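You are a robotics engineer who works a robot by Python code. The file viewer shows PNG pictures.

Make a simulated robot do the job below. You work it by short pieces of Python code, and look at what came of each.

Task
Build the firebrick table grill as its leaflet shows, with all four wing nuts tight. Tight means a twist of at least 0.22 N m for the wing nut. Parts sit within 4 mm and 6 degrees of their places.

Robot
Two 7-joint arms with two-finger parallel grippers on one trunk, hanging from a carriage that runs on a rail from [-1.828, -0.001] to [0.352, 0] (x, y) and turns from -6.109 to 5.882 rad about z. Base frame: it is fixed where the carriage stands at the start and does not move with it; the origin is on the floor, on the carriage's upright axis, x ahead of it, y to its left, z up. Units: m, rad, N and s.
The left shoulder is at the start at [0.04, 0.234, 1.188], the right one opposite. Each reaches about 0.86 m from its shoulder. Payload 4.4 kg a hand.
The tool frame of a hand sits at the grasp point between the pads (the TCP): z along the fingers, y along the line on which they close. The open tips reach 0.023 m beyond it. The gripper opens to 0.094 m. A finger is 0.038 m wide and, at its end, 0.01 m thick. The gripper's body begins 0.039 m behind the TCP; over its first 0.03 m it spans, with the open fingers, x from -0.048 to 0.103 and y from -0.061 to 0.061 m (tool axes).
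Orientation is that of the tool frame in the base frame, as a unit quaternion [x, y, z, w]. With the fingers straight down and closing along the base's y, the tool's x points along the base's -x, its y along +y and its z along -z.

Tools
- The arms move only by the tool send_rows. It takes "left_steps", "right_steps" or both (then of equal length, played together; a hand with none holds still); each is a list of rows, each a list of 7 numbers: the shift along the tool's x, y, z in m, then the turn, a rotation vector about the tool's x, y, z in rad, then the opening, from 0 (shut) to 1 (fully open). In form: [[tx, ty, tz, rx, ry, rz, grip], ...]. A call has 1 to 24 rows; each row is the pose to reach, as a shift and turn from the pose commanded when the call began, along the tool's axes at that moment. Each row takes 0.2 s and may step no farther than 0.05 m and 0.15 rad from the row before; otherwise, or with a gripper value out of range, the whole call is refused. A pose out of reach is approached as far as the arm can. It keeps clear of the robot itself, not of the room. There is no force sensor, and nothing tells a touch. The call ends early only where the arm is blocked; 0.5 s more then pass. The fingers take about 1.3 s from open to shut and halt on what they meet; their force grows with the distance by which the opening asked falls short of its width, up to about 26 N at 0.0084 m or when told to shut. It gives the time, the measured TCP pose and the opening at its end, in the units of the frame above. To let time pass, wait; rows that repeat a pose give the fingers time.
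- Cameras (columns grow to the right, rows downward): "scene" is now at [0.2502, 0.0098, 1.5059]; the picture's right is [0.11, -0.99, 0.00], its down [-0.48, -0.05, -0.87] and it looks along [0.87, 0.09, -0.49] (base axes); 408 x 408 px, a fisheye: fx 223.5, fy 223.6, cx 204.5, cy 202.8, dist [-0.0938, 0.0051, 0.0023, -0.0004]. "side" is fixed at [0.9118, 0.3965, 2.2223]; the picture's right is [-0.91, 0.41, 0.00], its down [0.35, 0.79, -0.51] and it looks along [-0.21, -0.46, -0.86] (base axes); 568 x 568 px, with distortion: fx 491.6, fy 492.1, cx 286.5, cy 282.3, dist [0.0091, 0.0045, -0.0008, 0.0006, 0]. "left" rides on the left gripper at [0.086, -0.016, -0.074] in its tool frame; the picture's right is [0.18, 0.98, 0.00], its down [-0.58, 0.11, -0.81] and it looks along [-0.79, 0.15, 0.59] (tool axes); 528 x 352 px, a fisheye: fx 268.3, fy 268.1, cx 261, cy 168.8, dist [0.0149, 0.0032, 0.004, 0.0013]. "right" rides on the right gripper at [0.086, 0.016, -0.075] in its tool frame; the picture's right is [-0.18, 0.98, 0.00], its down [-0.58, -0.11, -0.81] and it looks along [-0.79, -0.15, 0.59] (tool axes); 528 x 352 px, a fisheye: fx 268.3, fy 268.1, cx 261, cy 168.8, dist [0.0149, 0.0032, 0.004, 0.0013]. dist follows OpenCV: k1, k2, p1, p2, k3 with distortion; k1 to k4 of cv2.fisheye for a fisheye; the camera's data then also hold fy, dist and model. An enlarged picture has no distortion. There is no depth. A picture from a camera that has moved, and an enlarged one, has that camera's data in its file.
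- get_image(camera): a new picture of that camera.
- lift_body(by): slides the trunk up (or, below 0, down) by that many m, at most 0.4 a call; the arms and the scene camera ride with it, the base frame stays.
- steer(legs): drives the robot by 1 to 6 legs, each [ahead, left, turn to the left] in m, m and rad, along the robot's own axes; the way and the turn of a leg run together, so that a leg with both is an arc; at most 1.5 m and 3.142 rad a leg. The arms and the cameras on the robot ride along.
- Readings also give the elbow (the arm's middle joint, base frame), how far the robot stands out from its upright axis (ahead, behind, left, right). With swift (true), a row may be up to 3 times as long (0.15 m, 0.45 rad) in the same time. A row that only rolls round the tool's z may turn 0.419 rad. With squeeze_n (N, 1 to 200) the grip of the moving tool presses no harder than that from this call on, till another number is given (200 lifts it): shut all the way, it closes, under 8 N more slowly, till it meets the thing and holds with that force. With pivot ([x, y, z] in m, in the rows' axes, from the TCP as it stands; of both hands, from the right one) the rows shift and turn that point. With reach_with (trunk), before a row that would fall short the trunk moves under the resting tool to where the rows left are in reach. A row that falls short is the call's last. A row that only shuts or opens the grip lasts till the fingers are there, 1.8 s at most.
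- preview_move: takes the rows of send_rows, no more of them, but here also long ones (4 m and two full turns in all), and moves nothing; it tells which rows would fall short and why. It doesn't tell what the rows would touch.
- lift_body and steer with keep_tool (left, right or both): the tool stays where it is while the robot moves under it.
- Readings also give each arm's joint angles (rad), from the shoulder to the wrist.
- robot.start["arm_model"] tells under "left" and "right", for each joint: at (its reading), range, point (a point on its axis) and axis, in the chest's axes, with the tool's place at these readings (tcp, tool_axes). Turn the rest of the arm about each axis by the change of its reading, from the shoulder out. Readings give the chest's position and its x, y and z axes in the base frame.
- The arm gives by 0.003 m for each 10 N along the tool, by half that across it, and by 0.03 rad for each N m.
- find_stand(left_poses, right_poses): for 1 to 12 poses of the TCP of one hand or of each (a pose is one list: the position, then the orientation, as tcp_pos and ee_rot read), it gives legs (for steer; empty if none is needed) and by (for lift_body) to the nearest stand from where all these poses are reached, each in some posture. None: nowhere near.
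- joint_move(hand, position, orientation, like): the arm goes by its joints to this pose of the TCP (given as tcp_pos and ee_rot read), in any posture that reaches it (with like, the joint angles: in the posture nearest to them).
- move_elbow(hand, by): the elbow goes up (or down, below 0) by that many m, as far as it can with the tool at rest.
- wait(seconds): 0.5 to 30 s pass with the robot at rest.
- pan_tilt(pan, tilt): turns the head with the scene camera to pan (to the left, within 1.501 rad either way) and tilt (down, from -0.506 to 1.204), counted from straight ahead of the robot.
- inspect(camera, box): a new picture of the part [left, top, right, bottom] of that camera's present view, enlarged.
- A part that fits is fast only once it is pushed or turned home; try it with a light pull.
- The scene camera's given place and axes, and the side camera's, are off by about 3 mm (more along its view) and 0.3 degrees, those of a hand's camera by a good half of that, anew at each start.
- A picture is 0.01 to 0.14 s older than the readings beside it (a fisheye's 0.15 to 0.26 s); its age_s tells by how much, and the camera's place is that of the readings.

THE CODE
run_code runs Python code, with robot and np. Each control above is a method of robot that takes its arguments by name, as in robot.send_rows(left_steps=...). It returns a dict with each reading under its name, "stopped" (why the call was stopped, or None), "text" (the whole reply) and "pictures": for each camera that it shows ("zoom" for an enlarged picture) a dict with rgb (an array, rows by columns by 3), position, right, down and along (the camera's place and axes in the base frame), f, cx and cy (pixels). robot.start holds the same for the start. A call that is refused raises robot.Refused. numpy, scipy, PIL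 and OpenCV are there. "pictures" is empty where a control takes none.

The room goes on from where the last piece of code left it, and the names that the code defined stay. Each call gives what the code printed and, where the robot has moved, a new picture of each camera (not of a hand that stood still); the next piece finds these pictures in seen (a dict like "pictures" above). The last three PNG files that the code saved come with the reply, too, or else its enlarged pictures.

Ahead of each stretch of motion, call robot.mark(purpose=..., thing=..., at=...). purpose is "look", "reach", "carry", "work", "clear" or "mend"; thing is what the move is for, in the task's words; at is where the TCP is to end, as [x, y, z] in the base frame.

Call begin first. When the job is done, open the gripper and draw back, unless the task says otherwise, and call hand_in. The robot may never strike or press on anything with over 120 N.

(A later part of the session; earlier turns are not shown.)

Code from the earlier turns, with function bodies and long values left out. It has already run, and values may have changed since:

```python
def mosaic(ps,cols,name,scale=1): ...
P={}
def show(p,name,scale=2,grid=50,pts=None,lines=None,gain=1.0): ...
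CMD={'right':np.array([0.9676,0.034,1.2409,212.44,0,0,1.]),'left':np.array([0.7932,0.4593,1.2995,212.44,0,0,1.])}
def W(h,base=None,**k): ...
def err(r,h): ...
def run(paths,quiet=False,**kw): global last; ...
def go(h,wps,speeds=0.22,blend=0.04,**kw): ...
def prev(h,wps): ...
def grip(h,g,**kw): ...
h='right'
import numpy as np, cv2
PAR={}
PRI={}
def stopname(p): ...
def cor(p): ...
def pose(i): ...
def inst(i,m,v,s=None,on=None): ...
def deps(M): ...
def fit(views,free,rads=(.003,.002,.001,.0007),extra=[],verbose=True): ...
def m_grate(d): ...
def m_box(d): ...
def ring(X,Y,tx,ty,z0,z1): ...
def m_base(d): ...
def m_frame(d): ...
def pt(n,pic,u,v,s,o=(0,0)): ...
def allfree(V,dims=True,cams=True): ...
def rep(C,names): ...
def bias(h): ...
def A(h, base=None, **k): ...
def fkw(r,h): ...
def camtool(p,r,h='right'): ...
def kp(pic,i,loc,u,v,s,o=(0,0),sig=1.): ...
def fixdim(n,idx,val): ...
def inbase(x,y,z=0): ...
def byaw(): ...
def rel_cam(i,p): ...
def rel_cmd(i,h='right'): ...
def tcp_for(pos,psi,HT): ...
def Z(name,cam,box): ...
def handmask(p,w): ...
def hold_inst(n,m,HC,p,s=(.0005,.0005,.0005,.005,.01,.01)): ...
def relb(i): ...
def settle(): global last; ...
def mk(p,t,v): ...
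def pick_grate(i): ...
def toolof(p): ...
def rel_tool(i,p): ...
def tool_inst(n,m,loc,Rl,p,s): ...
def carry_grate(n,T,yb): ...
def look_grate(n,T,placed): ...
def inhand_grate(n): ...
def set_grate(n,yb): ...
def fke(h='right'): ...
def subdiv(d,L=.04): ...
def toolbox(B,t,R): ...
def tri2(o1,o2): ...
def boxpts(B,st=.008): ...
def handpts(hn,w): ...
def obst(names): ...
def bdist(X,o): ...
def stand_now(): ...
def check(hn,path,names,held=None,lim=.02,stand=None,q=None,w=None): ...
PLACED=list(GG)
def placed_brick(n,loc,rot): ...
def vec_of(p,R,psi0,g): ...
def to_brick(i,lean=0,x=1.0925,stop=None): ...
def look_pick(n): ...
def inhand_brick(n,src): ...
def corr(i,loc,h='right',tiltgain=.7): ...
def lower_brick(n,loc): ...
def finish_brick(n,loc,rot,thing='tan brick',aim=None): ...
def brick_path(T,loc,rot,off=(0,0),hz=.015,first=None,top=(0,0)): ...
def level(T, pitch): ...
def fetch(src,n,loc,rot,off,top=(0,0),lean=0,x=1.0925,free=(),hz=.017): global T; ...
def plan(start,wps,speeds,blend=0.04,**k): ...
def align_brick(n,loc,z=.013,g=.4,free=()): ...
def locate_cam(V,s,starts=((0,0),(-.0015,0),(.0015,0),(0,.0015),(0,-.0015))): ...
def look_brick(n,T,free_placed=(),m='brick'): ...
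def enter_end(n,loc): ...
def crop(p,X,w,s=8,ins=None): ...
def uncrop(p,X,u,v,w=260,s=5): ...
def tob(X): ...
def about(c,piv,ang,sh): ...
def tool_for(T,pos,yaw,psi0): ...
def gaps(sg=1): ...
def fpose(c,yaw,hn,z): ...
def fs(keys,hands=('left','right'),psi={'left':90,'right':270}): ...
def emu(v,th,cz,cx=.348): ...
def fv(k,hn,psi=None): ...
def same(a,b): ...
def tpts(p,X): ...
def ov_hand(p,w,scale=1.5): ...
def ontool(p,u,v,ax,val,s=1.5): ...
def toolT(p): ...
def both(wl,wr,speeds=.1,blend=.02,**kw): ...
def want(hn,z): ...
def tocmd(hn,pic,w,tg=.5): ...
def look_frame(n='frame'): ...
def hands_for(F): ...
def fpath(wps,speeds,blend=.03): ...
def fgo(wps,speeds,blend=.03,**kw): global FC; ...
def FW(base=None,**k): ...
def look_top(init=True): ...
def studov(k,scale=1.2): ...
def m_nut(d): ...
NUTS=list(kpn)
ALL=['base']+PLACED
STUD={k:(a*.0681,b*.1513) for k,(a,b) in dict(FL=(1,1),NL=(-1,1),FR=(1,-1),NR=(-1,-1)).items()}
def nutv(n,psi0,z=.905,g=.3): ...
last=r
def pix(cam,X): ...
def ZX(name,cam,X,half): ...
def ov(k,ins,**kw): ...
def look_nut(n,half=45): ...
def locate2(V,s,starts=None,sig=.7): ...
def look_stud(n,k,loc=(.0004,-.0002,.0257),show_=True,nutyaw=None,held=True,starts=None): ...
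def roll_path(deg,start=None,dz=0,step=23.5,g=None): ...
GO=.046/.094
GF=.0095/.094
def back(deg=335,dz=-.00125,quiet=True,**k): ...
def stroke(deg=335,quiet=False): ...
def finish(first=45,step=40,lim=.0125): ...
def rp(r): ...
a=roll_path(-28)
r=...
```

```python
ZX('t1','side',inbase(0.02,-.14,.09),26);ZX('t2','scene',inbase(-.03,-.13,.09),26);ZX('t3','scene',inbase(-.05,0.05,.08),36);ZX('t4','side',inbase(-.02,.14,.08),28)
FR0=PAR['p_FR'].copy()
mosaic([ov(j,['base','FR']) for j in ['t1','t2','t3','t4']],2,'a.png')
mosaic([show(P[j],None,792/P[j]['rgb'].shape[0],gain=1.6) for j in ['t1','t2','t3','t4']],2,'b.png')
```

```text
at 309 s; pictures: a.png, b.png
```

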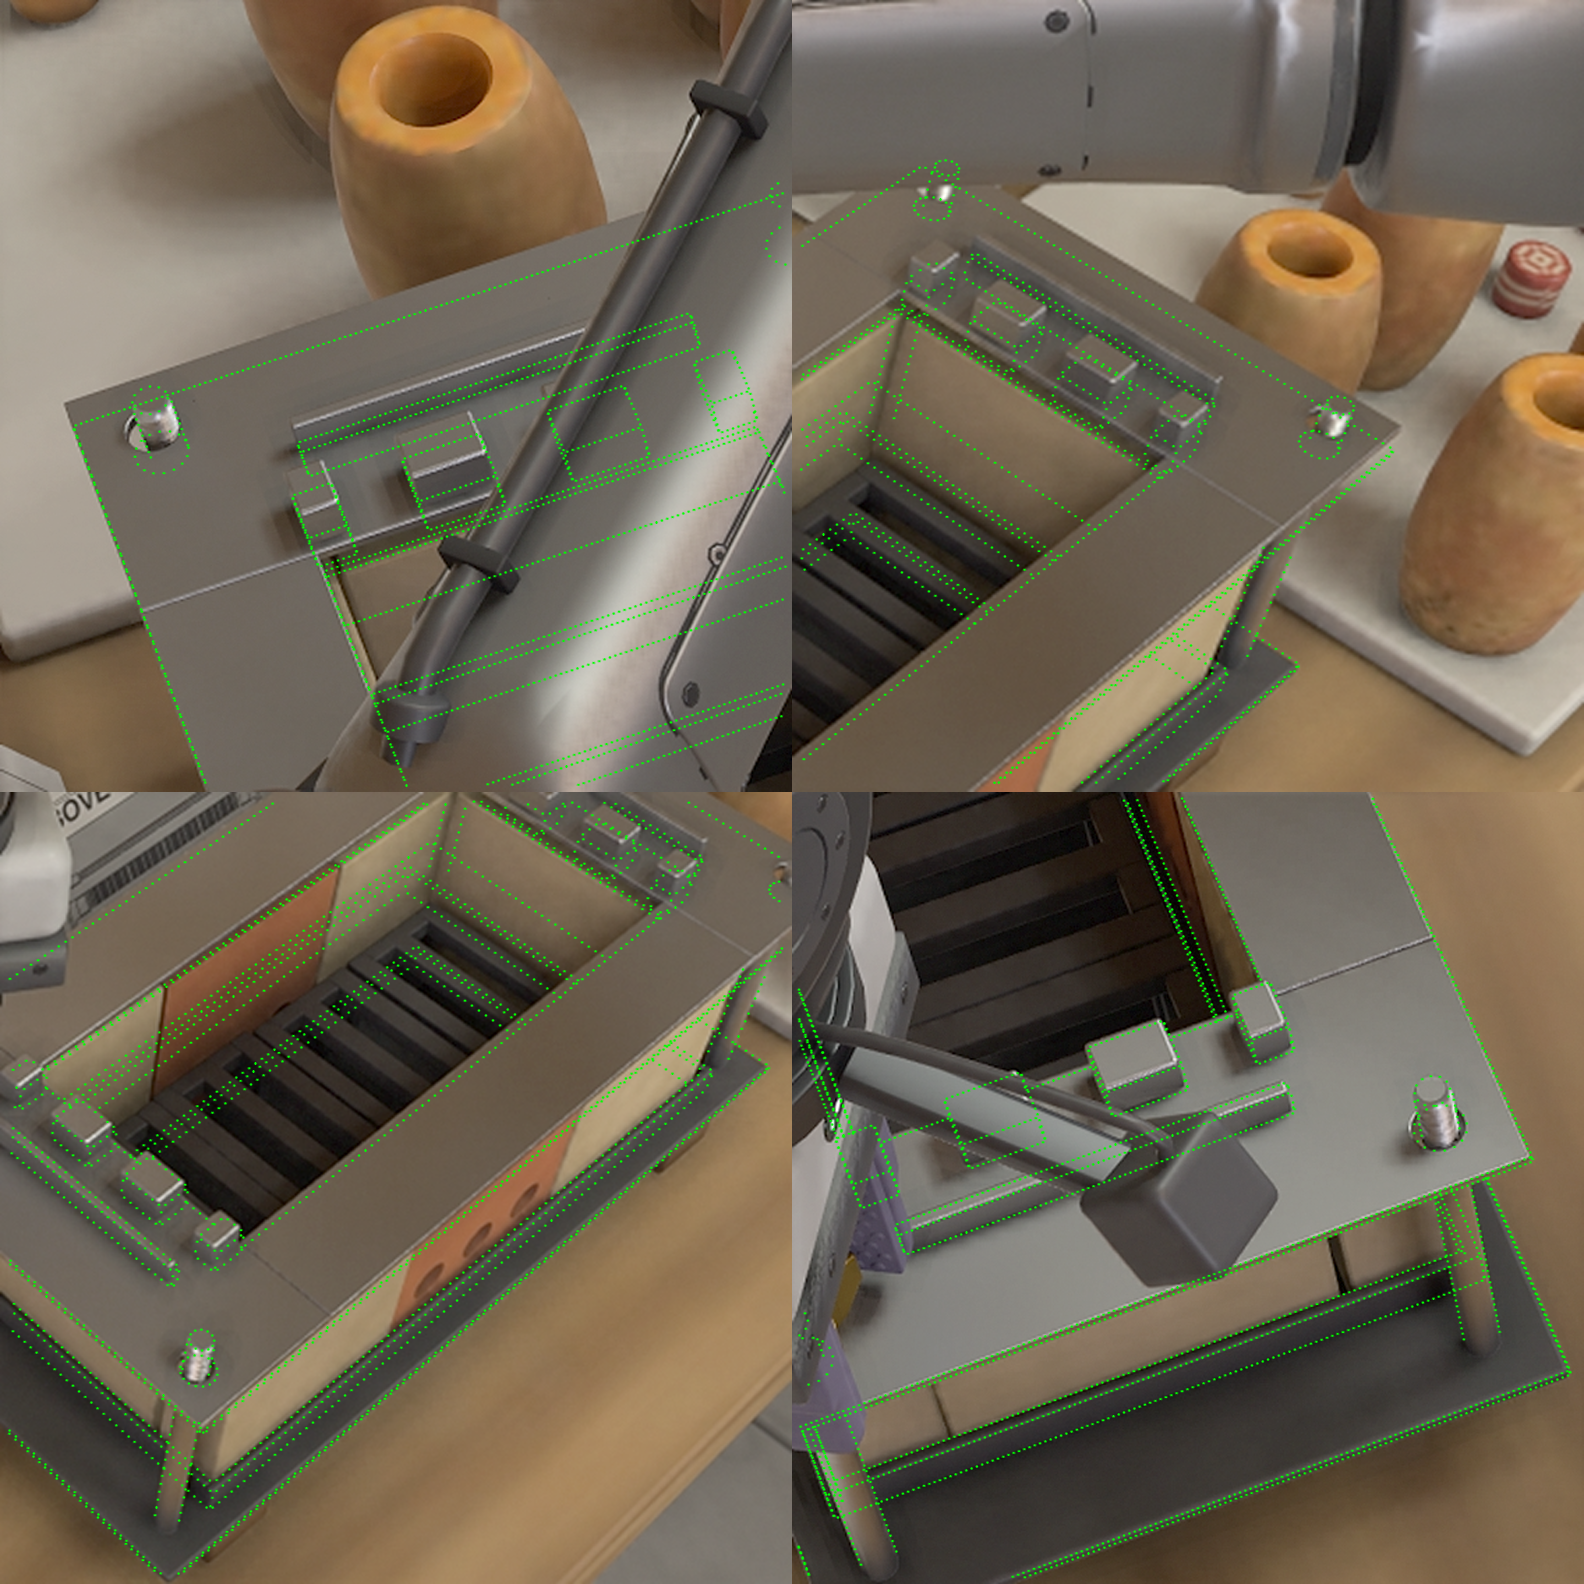

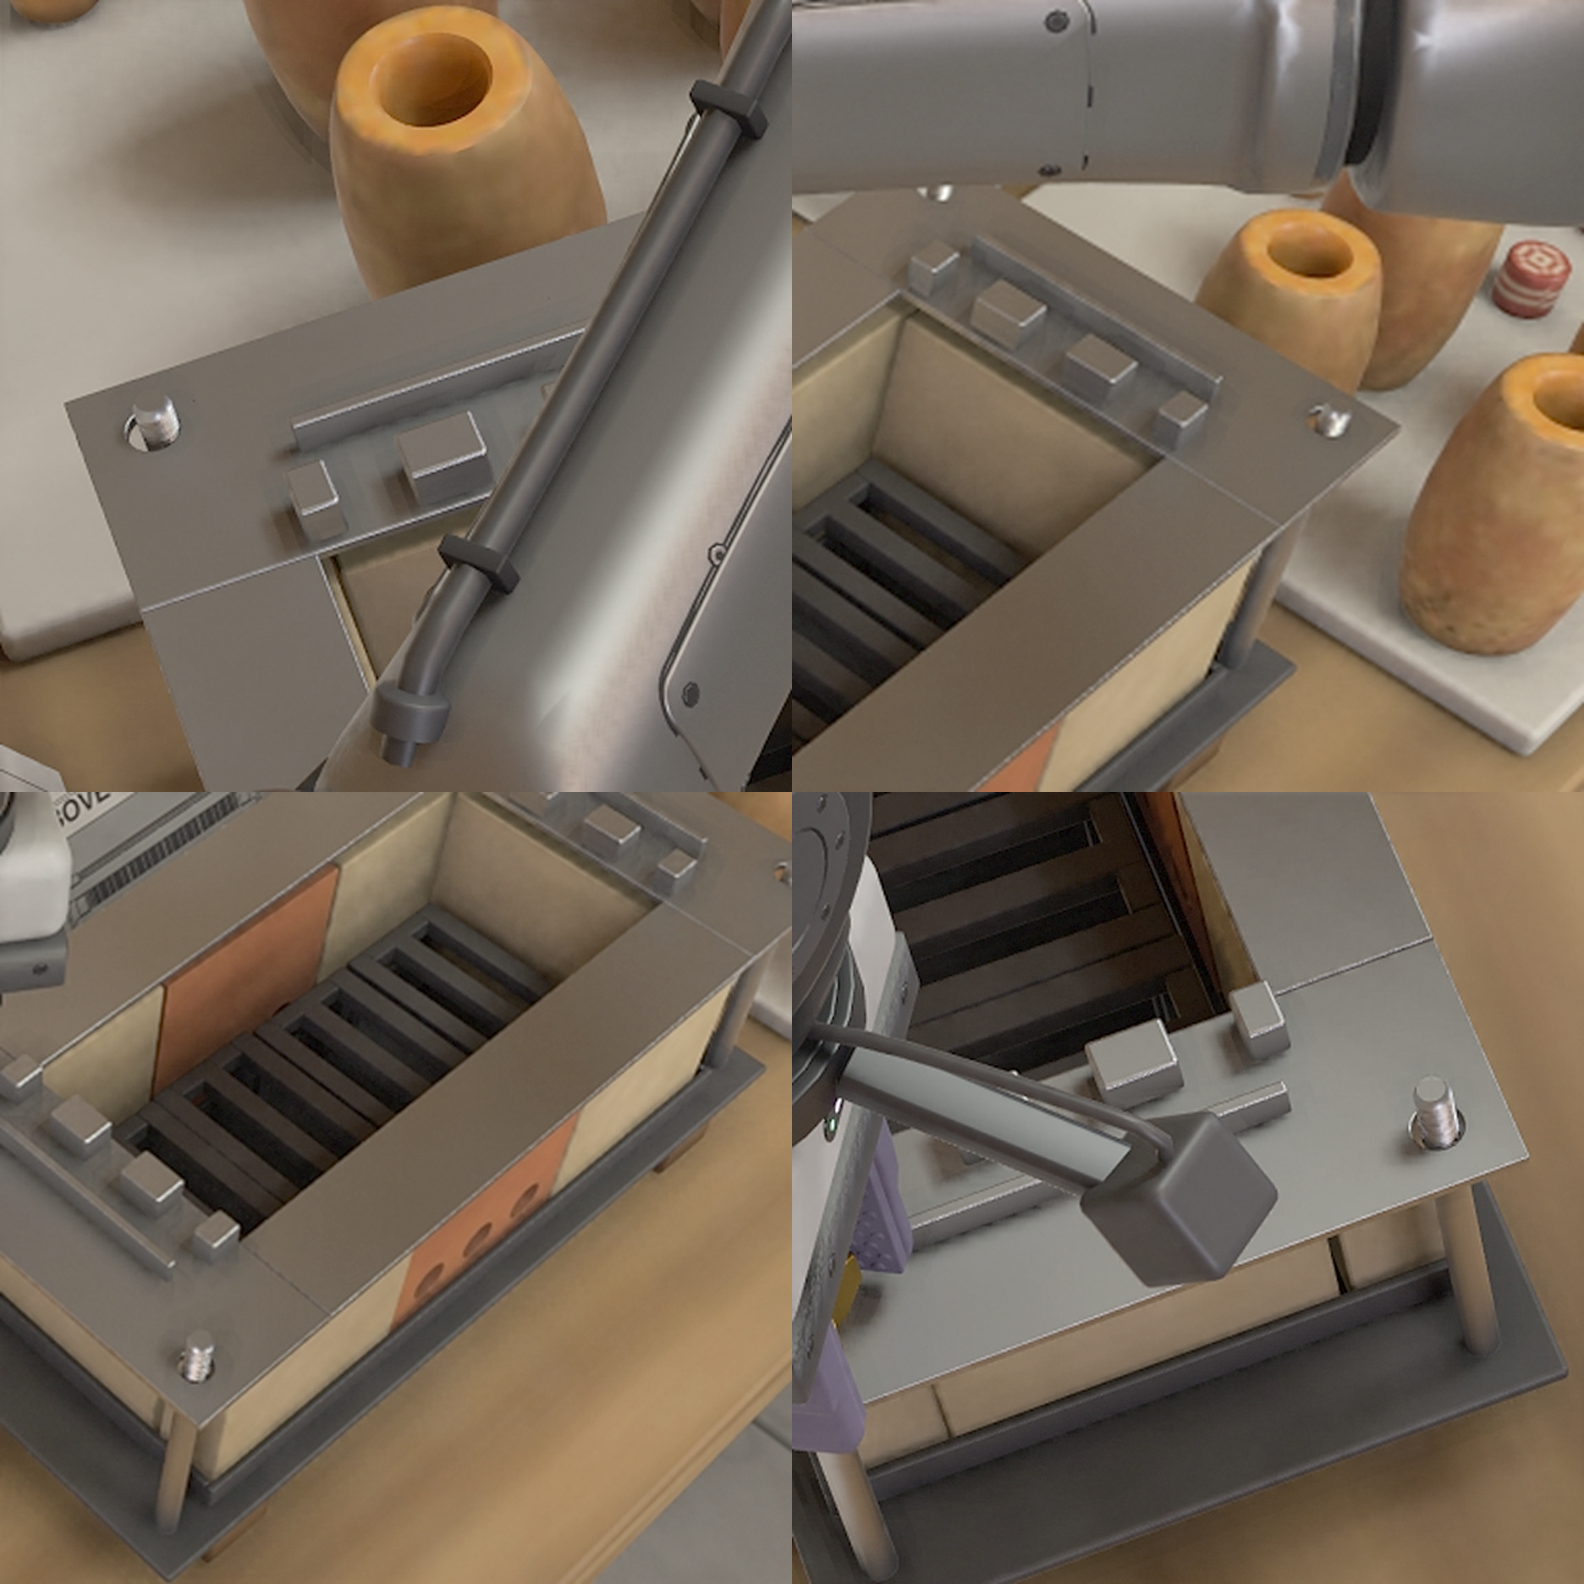

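```python
inst('nB','nut',[*inbase(*STUD['FL'],.0893),np.radians(201),0,0],[.001,.001,.002,.1,.005,.005]);NUTS.remove('nB');DONE=['nB']
# frame, as it now lies
PAR['p_FR'][2]+=.003;PAR['p_FR'][4]=-.022;PRI['p_FR']=(PAR['p_FR'].copy(),np.array([.001,.001,.003,.005,.02,.02]))
se=stopname(P['t2']);fit([(P[j],['base'],['FR']+PLACED) for j in ['t2','t3']],[se],rads=(.002,.001),verbose=False)
fit([(P[j],['FR'],PLACED[:12]) for j in ['t1','t2','t3','t4']],['p_FR'],rads=(.003,.002,.001,.0006))
t,R=pose('FR');print(relb('FR'),{k:tob(t+R@[a,b,.002]) for k,(a,b) in STUD.items()})
def to_nut(n,psi0,do=True,z=.9052,via=None):
    v=nutv(n,psi0,z=z);v[:3]-=[.0006,.0003,0];v[4:6]=-.05,-.05
    up=W(h,g=GO,z=1.078);dp=v[3]-up[3]
    wps=[up]+(via or [])+[W(h,v,z=1.075,dy=.003,psi=v[3]-.2*dp,g=.36),W(h,v,z=.95),v]
    a=W(h,g=GO);path=np.vstack([a,plan(a,wps,[.12]+[.24]*(len(wps)-3)+[.2,.07],[.02]*(len(wps)-3)+[.05,.01])]);print(len(path))
    check(h,path[3:],ALL+DONE+[m for m in NUTS if m!=n],lim=.02)
    if do:
        mk('clear','wing nut',up);run({h:path[:1]},quiet=True,squeeze_n=200);mk('reach','wing nut',v);run({h:path[1:]});settle()
to_nut('nD',235,do=False)
```

```text
t1:FR 370/667 0.7; t2:FR 324/412 0.7; t3:FR 438/493 0.9; t4:FR 418/649 0.4;
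(array([0.0009, 0.0001, 0.0928]), array([-1.3746,  0.1744,  0.2863])) {'FL': array([ 68.2, 151.8,  90.9]), 'NL': array([-68. , 151.1,  91.3]), 'FR': array([  69.8, -150.7,   98.2]), 'NR': array([ -66.4, -151.4,   98.6])}
19
ikerr 0.000 q [ 1.33  1.07 -1.95  2.22  1.1  -1.19  0.47] n 16 ['fing-table 2@15', 'fing-nC 15@15']
at 309 s; pictures: none, as the robot has not moved
```

```python
to_nut('nD',235)
look_nut('nD',60)
```

```text
19
ikerr 0.000 q [ 1.33  1.07 -1.95  2.22  1.1  -1.19  0.47] n 16 ['fing-table 2@15', 'fing-nC 15@15']
t=313.5 n=18 right cmd [  0.7402  -0.2108   0.9052 235.0776  -0.05    -0.05     0.3   ] err mm [ 0.7 -0.1 -0.2] deg [-0.31 -0.01 -0.21] w 0.0288 q [1.339, 1.063, -1.955, 2.22, 1.096, -1.194, 0.483] el [0.6743, -0.5021, 1.2008] chest 1.2605
n1:nD 177/226 0.5; n2:nD 49/76 0.6; n2:nC 66/94 0.6; n2:r2 12/20 1.0; n2:r3 65/69 0.3;
true-cmd [ 0.8  1.9 -0.2] [-0.38  0.04 -0.03] fk [-0.8  0.3  0.4] nut [ 0.7411 -0.2107  0.88  ] 54.4 in tool [ 1.4 -1.1 25.1]
at 314 s; pictures: scene, right, side, a.png
```

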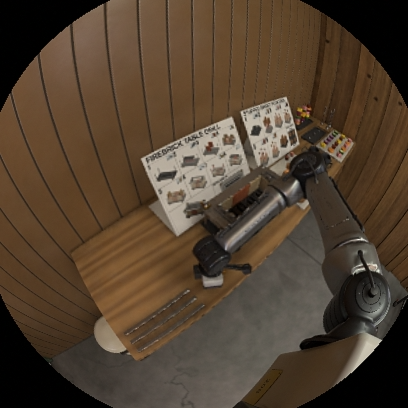

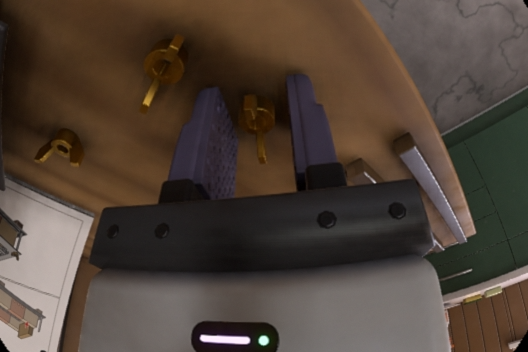

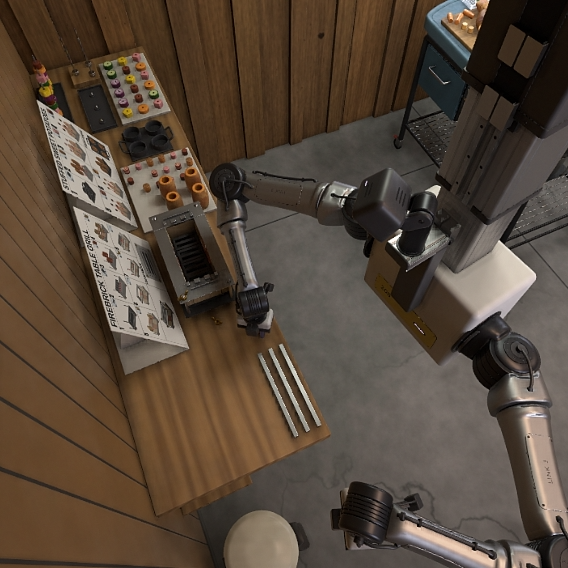

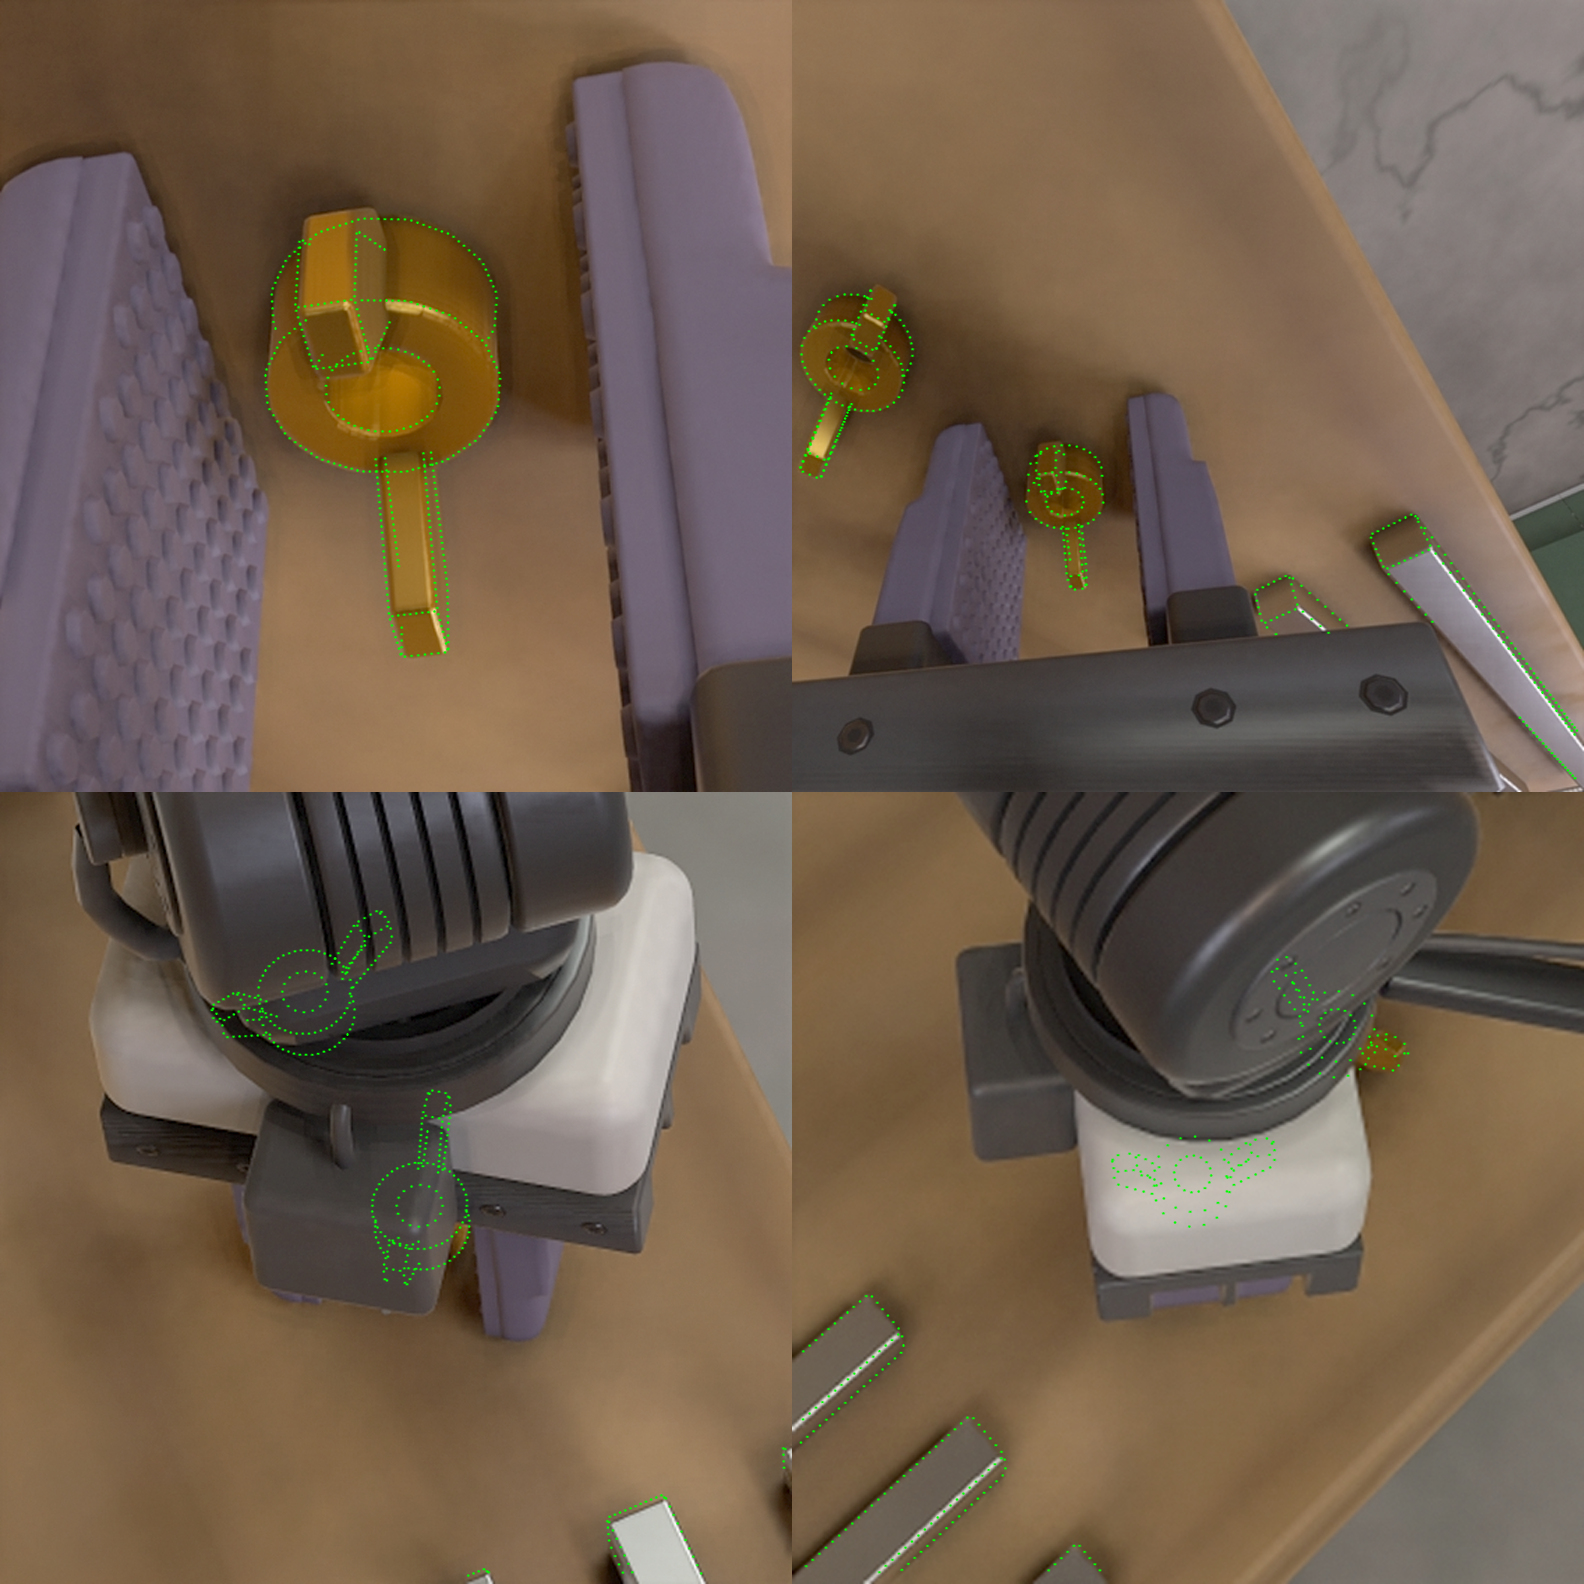

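```python
def carry_nut(k,via,zl=.0253,do=True,q7=-2.86,bias=(.0007,.0003),above=.005):
    X=inbase(*STUD[k],.1055);psi=CMD[h][3]+110
    for it in range(2):
        vt=np.r_[X[0]-bias[0],X[1]-bias[1],X[2]+zl+above+.0008,psi,0.03,-.05,0];c=CMD[h];dp=psi-c[3]
        wps=[W(h,p=p_,psi=c[3]+f*dp,g=0) for p_,f in via]+[W(h,vt,z=1.07,psi=psi-.05*dp),vt]
        path=plan(W(h,g=0),wps,[.15]+[.22]*(len(wps)-2)+[.06],[.04]*(len(wps)-2)+[.015])
        q=check(h,path,ALL+DONE+NUTS,lim=.02,w=.017)
        if it==0: psi+=np.degrees(q[6]-q7)
    print(len(path),vt)
    if do:
        mk('carry','wing nut',W(h,vt,dz=-.015));run({h:path});settle()
    return path
NUTS.remove('nD')
grip(h,0)
c=CMD[h]
path=carry_nut('NR',[((c[0],c[1]+.002,1.0),0),((.745,-.27,1.078),.2)],do=False)
prev(h,path[np.unique(np.linspace(0,len(path)-1,24).round().astype(int))])
```

```text
t=314.7 n=1 right cmd [  0.7402  -0.2108   0.9052 235.0776  -0.05    -0.05     0.    ] err mm [ 0.6 -0.   0.1] deg [-0.31 -0.01 -0.21] w 0.0157 q [1.34, 1.063, -1.955, 2.222, 1.098, -1.194, 0.483] el [0.6743, -0.5021, 1.2008] chest 1.2605
ikerr 0.000 q [ 1.68  1.77 -1.81  1.57  1.55 -1.43 -2.91] n 20 ['fing-table 11@0', 'fing-base 8@19', 'fing-FR 13@19', 'fing-nC 18@0']
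ikerr 0.000 q [ 1.68  1.77 -1.81  1.57  1.55 -1.43 -2.86] n 20 ['fing-table 10@0', 'fing-base 8@19', 'fing-FR 12@19', 'fing-nC 18@0']
20 [  0.7638  -0.6403   1.0414 342.1717   0.03    -0.05     0.    ]
every row is in reach
at 315 s; pictures: scene, right, side
```

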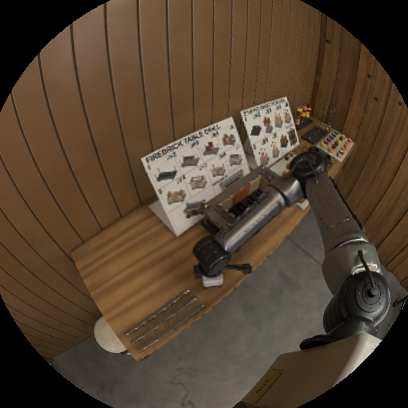

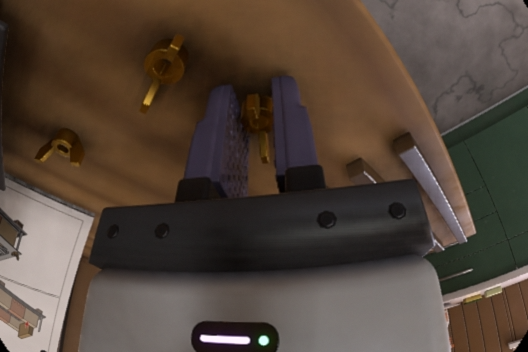

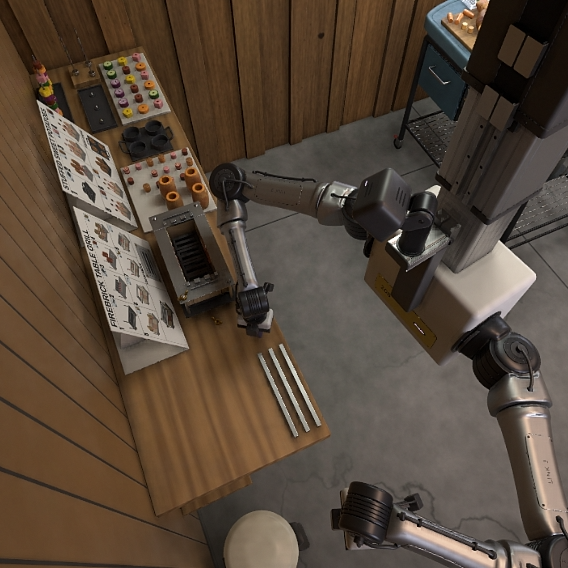

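```python
PAR['d_base'][14]=.1056
mk('carry','wing nut',W(h,path[-1],dz=-.015));run({h:path});settle()
def look_stud(n,k,loc=(.0009,-.0002,.0252),held=True,starts=None,free_frame=False):
    X=inbase(*STUD[k],.1056)
    Z('s0','right',[230,72,290,117]);Z('s1','right',[205,70,315,180]);Z('s2','right',[100,0,430,220]);Z('s3','right',[0,0,220,200]);Z('s4','right',[310,0,528,200])
    ZX('s5','side',X,24);ZX('s6','scene',X,24)
    s=stopname(P['s1']);cor(P['s1']);PRI[s]=(np.zeros(6),np.array([.0015]*3+[.002]*3));PAR[s][:]=0
    def put():
        t,R=toolT(P['s1']);m=vec_of(t,R,CMD[h][3],0)
        if held: inst(n,'nut',[*(t+R@np.array(loc)),np.radians(m[3]),0,0],[.0015,.0015,.0005,.1,.04,.04])
        return t,R,m
    put();V=[(P[j],['base','FR'],[n]+PLACED[4:12]) for j in ['s0','s1','s2','s3','s4']]
    B_=locate2(V,s,starts or [(a,b,0) for a in(-.001,.001) for b in (-.002,-.0005,.001)])
    print([(round(sc),np.round(p_[:3]*1e3,1).tolist()) for sc,p_ in B_[:3]])
    if free_frame:
        fit(V+[(P[j],['FR'],[n]) for j in ['s5','s6']],[s,'p_FR'],rads=(.0015,.001,.0006),verbose=False)
        t,R=pose('FR');print({k_:tob(t+R@[a,b,.002]).tolist() for k_,(a,b) in STUD.items()})
    t,R,m=put()
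    fit([(P['s1'],[n],[])],['p_'+n],rads=(.002,.0012,.0008,.0005))
    print('true-cmd',np.round((m-CMD[h])[:3]*1e3,1),'tilt',np.round(m[4:6],2),'fk',fke(),'nut in tool',np.round(R.T@(pose(n)[0]-t)*1e3,1),'stud in tool',np.round(R.T@(X-t)*1e3,1))
    print('nut-stud',np.round((pose(n)[0]-X)*1e3,1),'tilt',np.round(np.degrees(PAR['p_'+n][4:6]),1),'yaw-hand',np.round((np.degrees(PAR['p_'+n][3])-m[3]+90)%180-90,1))
    mosaic([ov(j,[n]+ALL) for j in ['s1','s2','s5','s6']],2,'a.png')
look_stud('nD','NR',free_frame=True)
```

```text
t=319.1 n=20 right cmd [  0.7638  -0.6403   1.0414 342.1717   0.03    -0.05     0.    ] err mm [-1.4  1.3 -1.5] deg [ 0.33  0.11 -0.12] w 0.0157 q [1.651, 1.775, -1.782, 1.576, 1.559, -1.44, -2.857] el [0.4443, -0.6015, 1.2439] chest 1.2558
[(871, [0.2, -0.4, 0.2]), (782, [0.3, 0.4, -1.1]), (752, [0.1, -0.2, -0.7])]
{'FL': [68.7, 151.3, 91.0], 'NL': [-67.5, 150.9, 91.1], 'FR': [69.5, -151.2, 98.9], 'NR': [-66.7, -151.6, 98.9]}
s1:nD 158/212 0.5;
true-cmd [-0.8  0.9 -1.8] tilt [0.27 0.27] fk [ 0.9  0.2 -0.8] nut in tool [ 1.5 -0.  25.2] stud in tool [ 1.8  0.2 29.2]
nut-stud [-0.2  0.3  4. ] tilt [ 0.1 -0.7] yaw-hand -0.5
at 320 s; pictures: scene, right, side, a.png
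```

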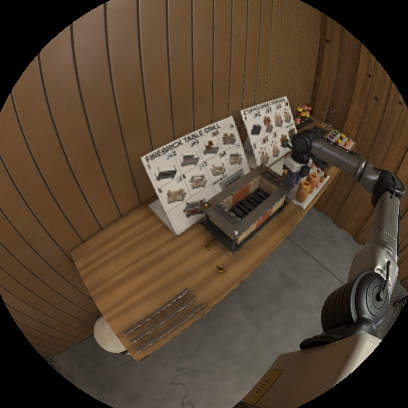

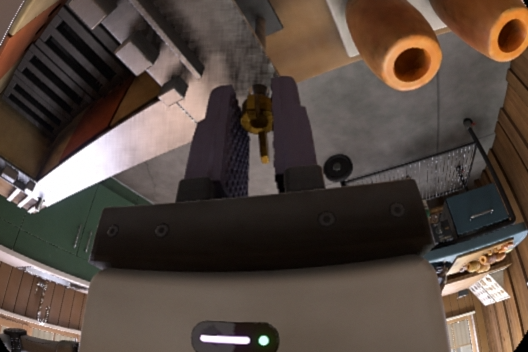

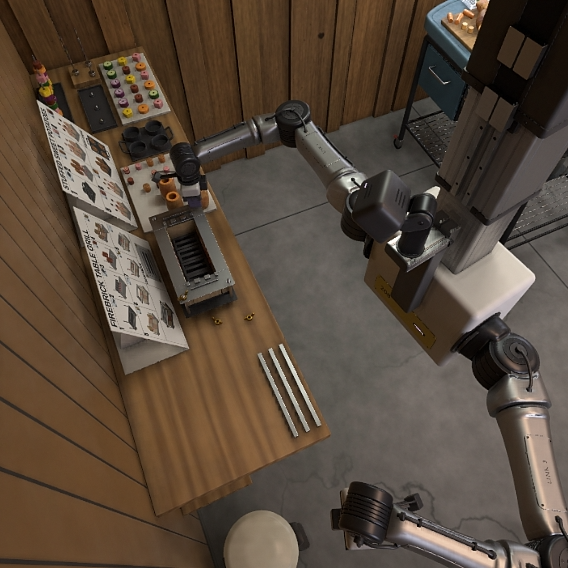

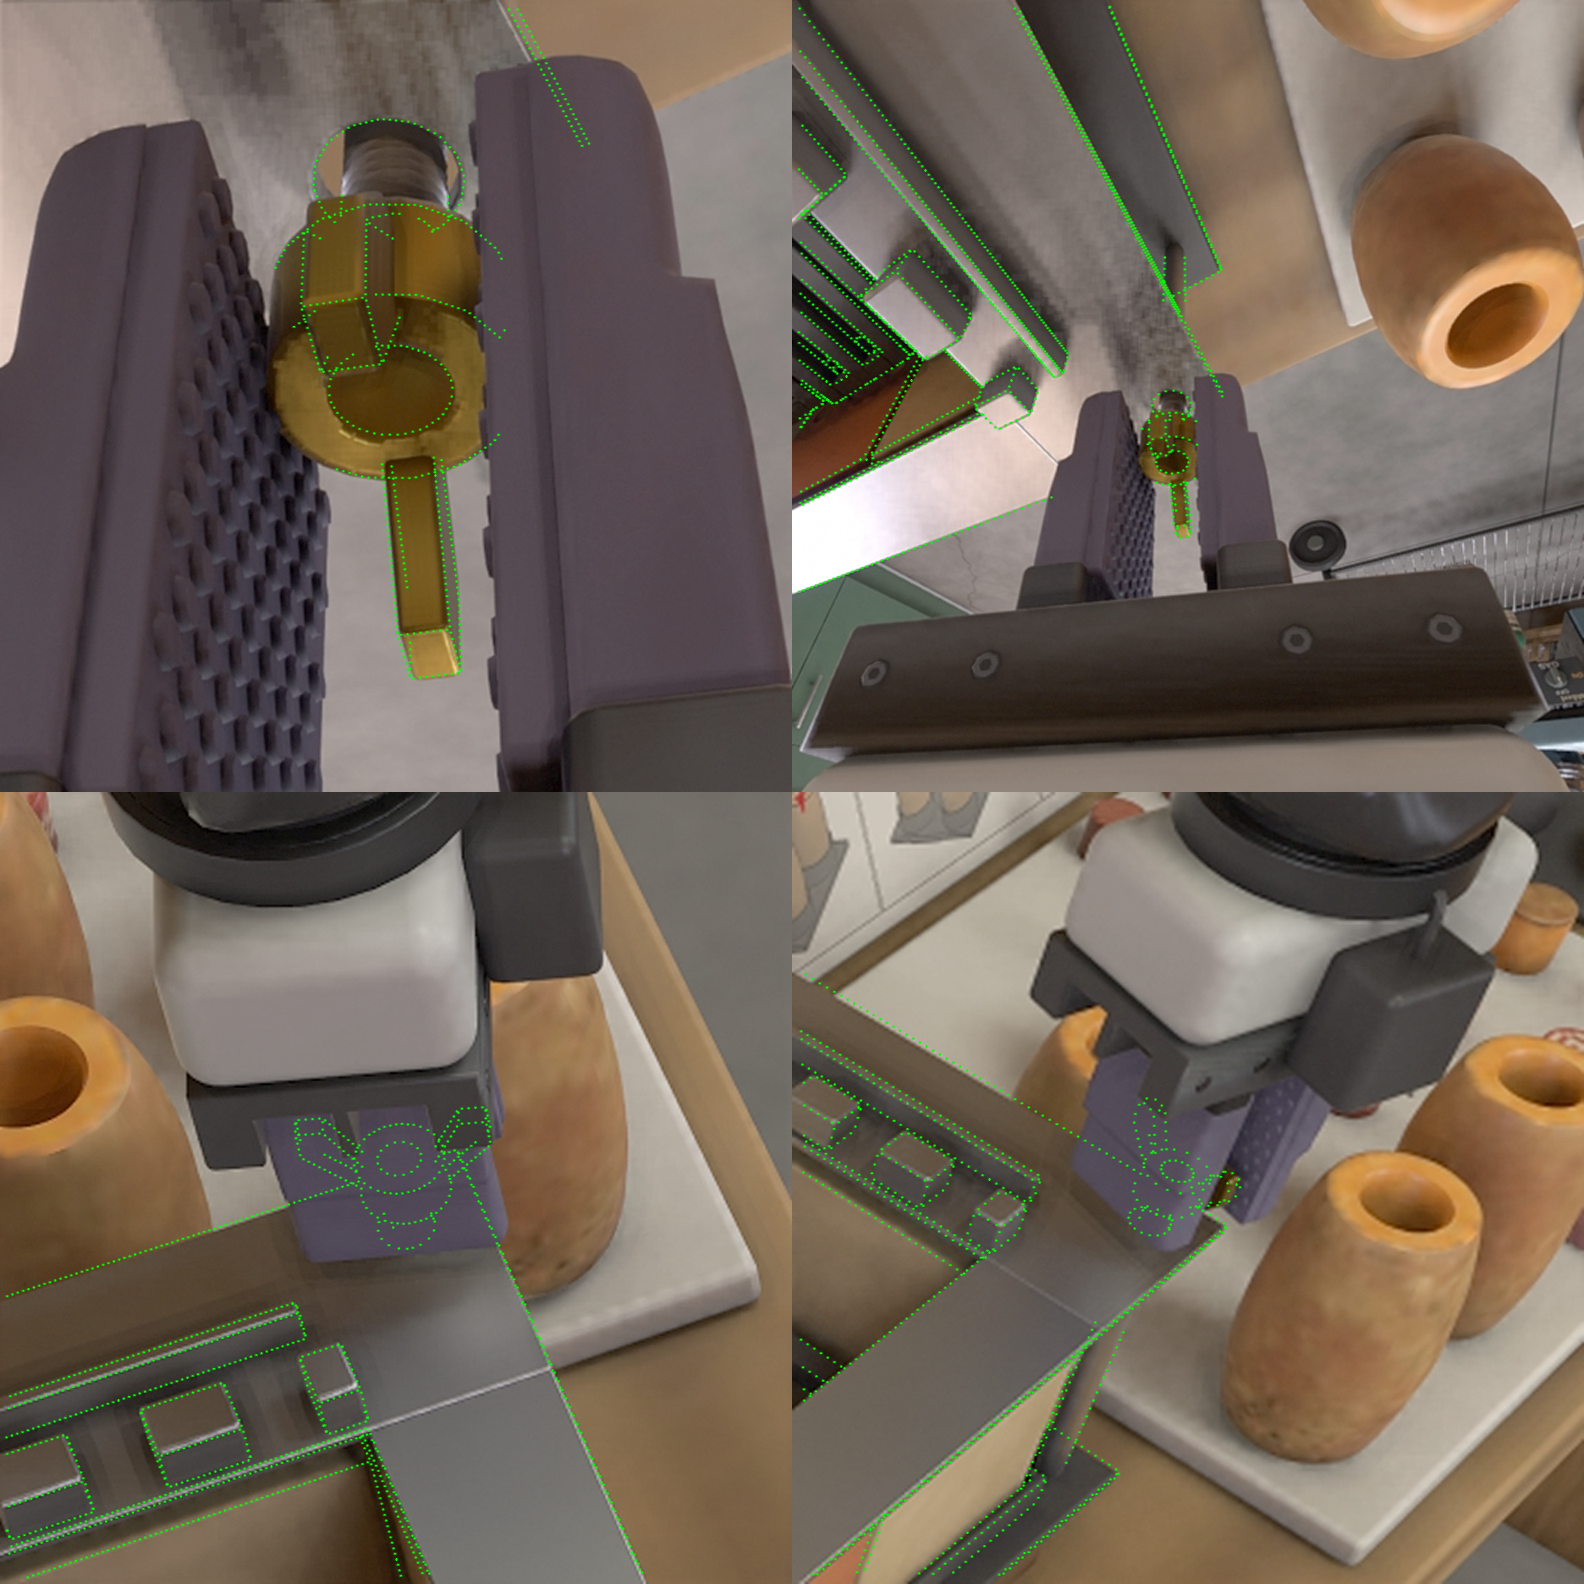

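```python
go(h,[W(h,dx=.0002,dy=-.0002,dz=-.0168)],.02);settle();print(fke())
Z('s1','right',[205,70,315,180]);ZX('s6','scene',inbase(-.03,-.13,.09),26)
mosaic([show(P['s1'],None,1.5,gain=1.8),ov('s6',['FR'])],2,'a.png')
```

```text
t=320.9 n=5 right cmd [  0.764   -0.6405   1.0246 342.1717   0.03    -0.05     0.    ] err mm [-0.6  0.7  0.9] deg [ 0.33  0.11 -0.12] w 0.0157 q [1.634, 1.77, -1.806, 1.571, 1.566, -1.396, -2.857] el [0.4442, -0.6011, 1.2465] chest 1.256
[0.1 0.3 2.8]
at 321 s; pictures: scene, right, side, a.png
```

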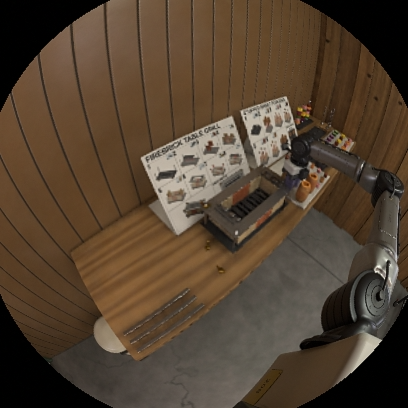

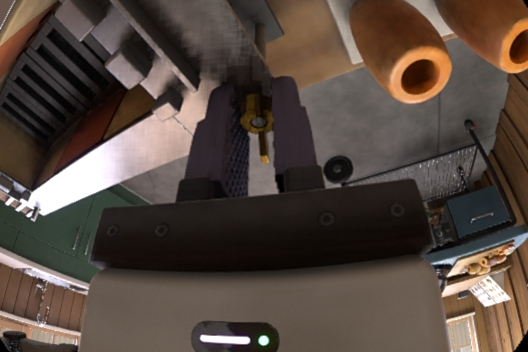

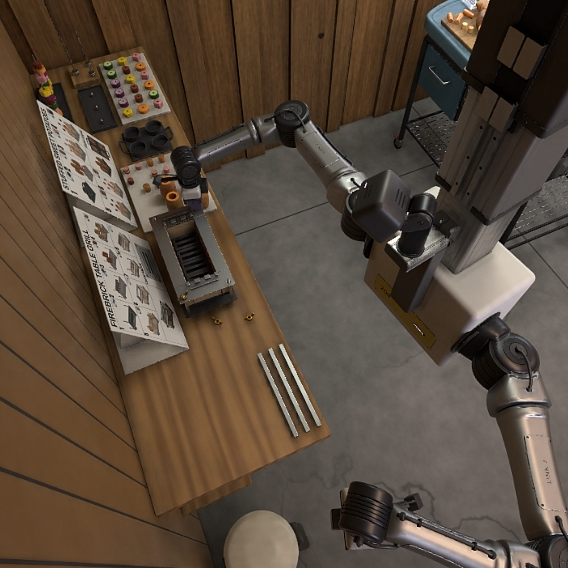

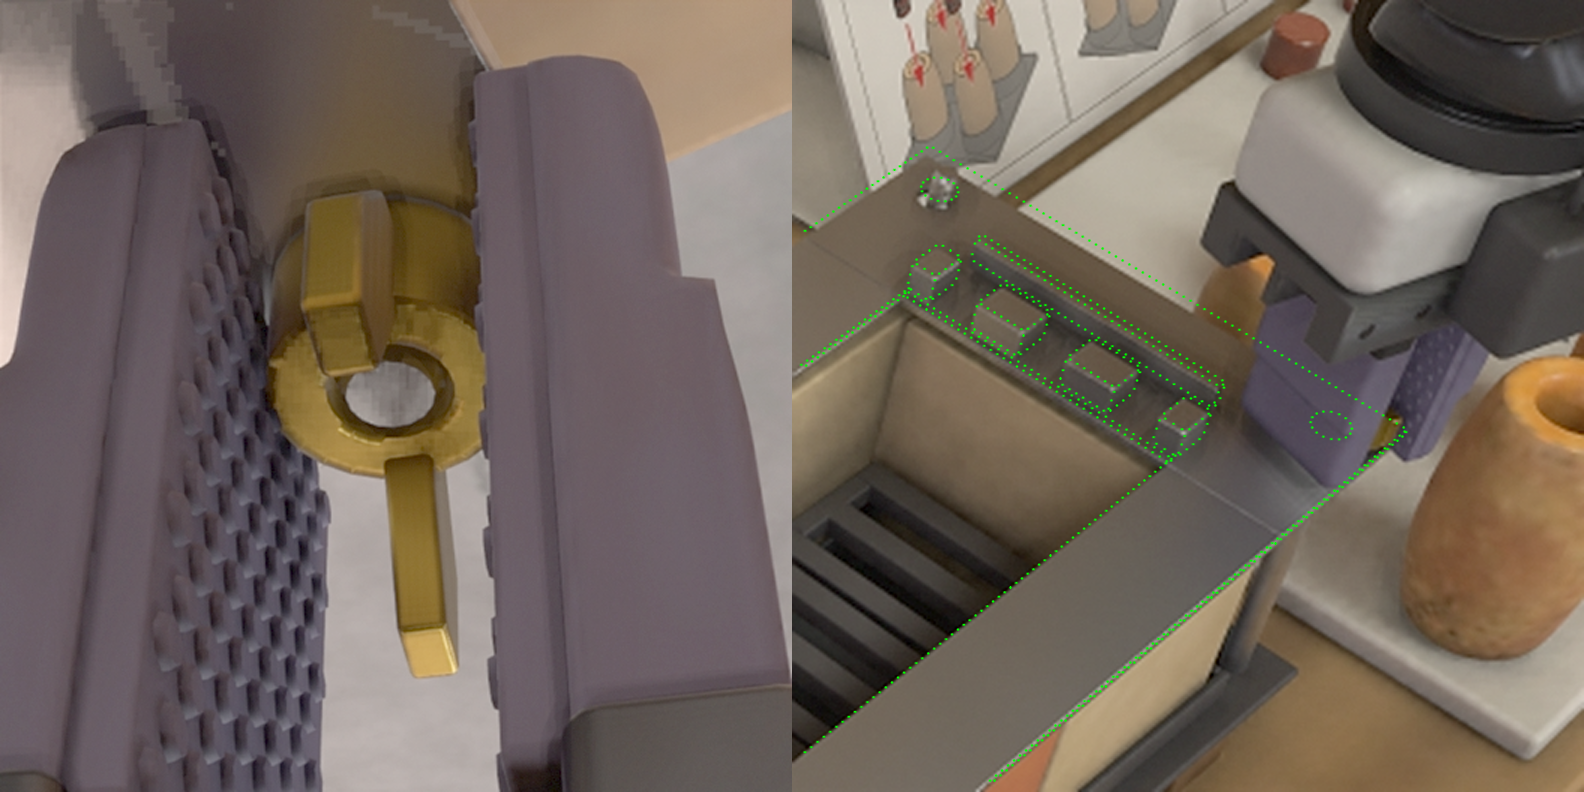

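```python
mk('work','wing nut',CMD[h])
PS0=CMD[h][3]
run({h:roll_path(330,dz=-.001)});settle();print(fke())
P['s1_prev']=P['s1'];Z('s1','right',[205,70,315,180])
mosaic([show(P[j],None,1.5,gain=1.8) for j in ['s1_prev','s1']],2,'a.png')
```

```text
t=325.0 n=16 right cmd [ 0.764  -0.6405  1.0236 12.1717  0.03   -0.05    0.    ] err mm [1.1 0.7 0.8] deg [0.19 0.19 0.34] w 0.015 q [1.656, 1.768, -1.827, 1.569, 1.557, -1.398, 2.894] el [0.4445, -0.6022, 1.2443] chest 1.2557
[-0.2  1.6  2.1]
at 325 s; pictures: scene, right, side, a.png
```

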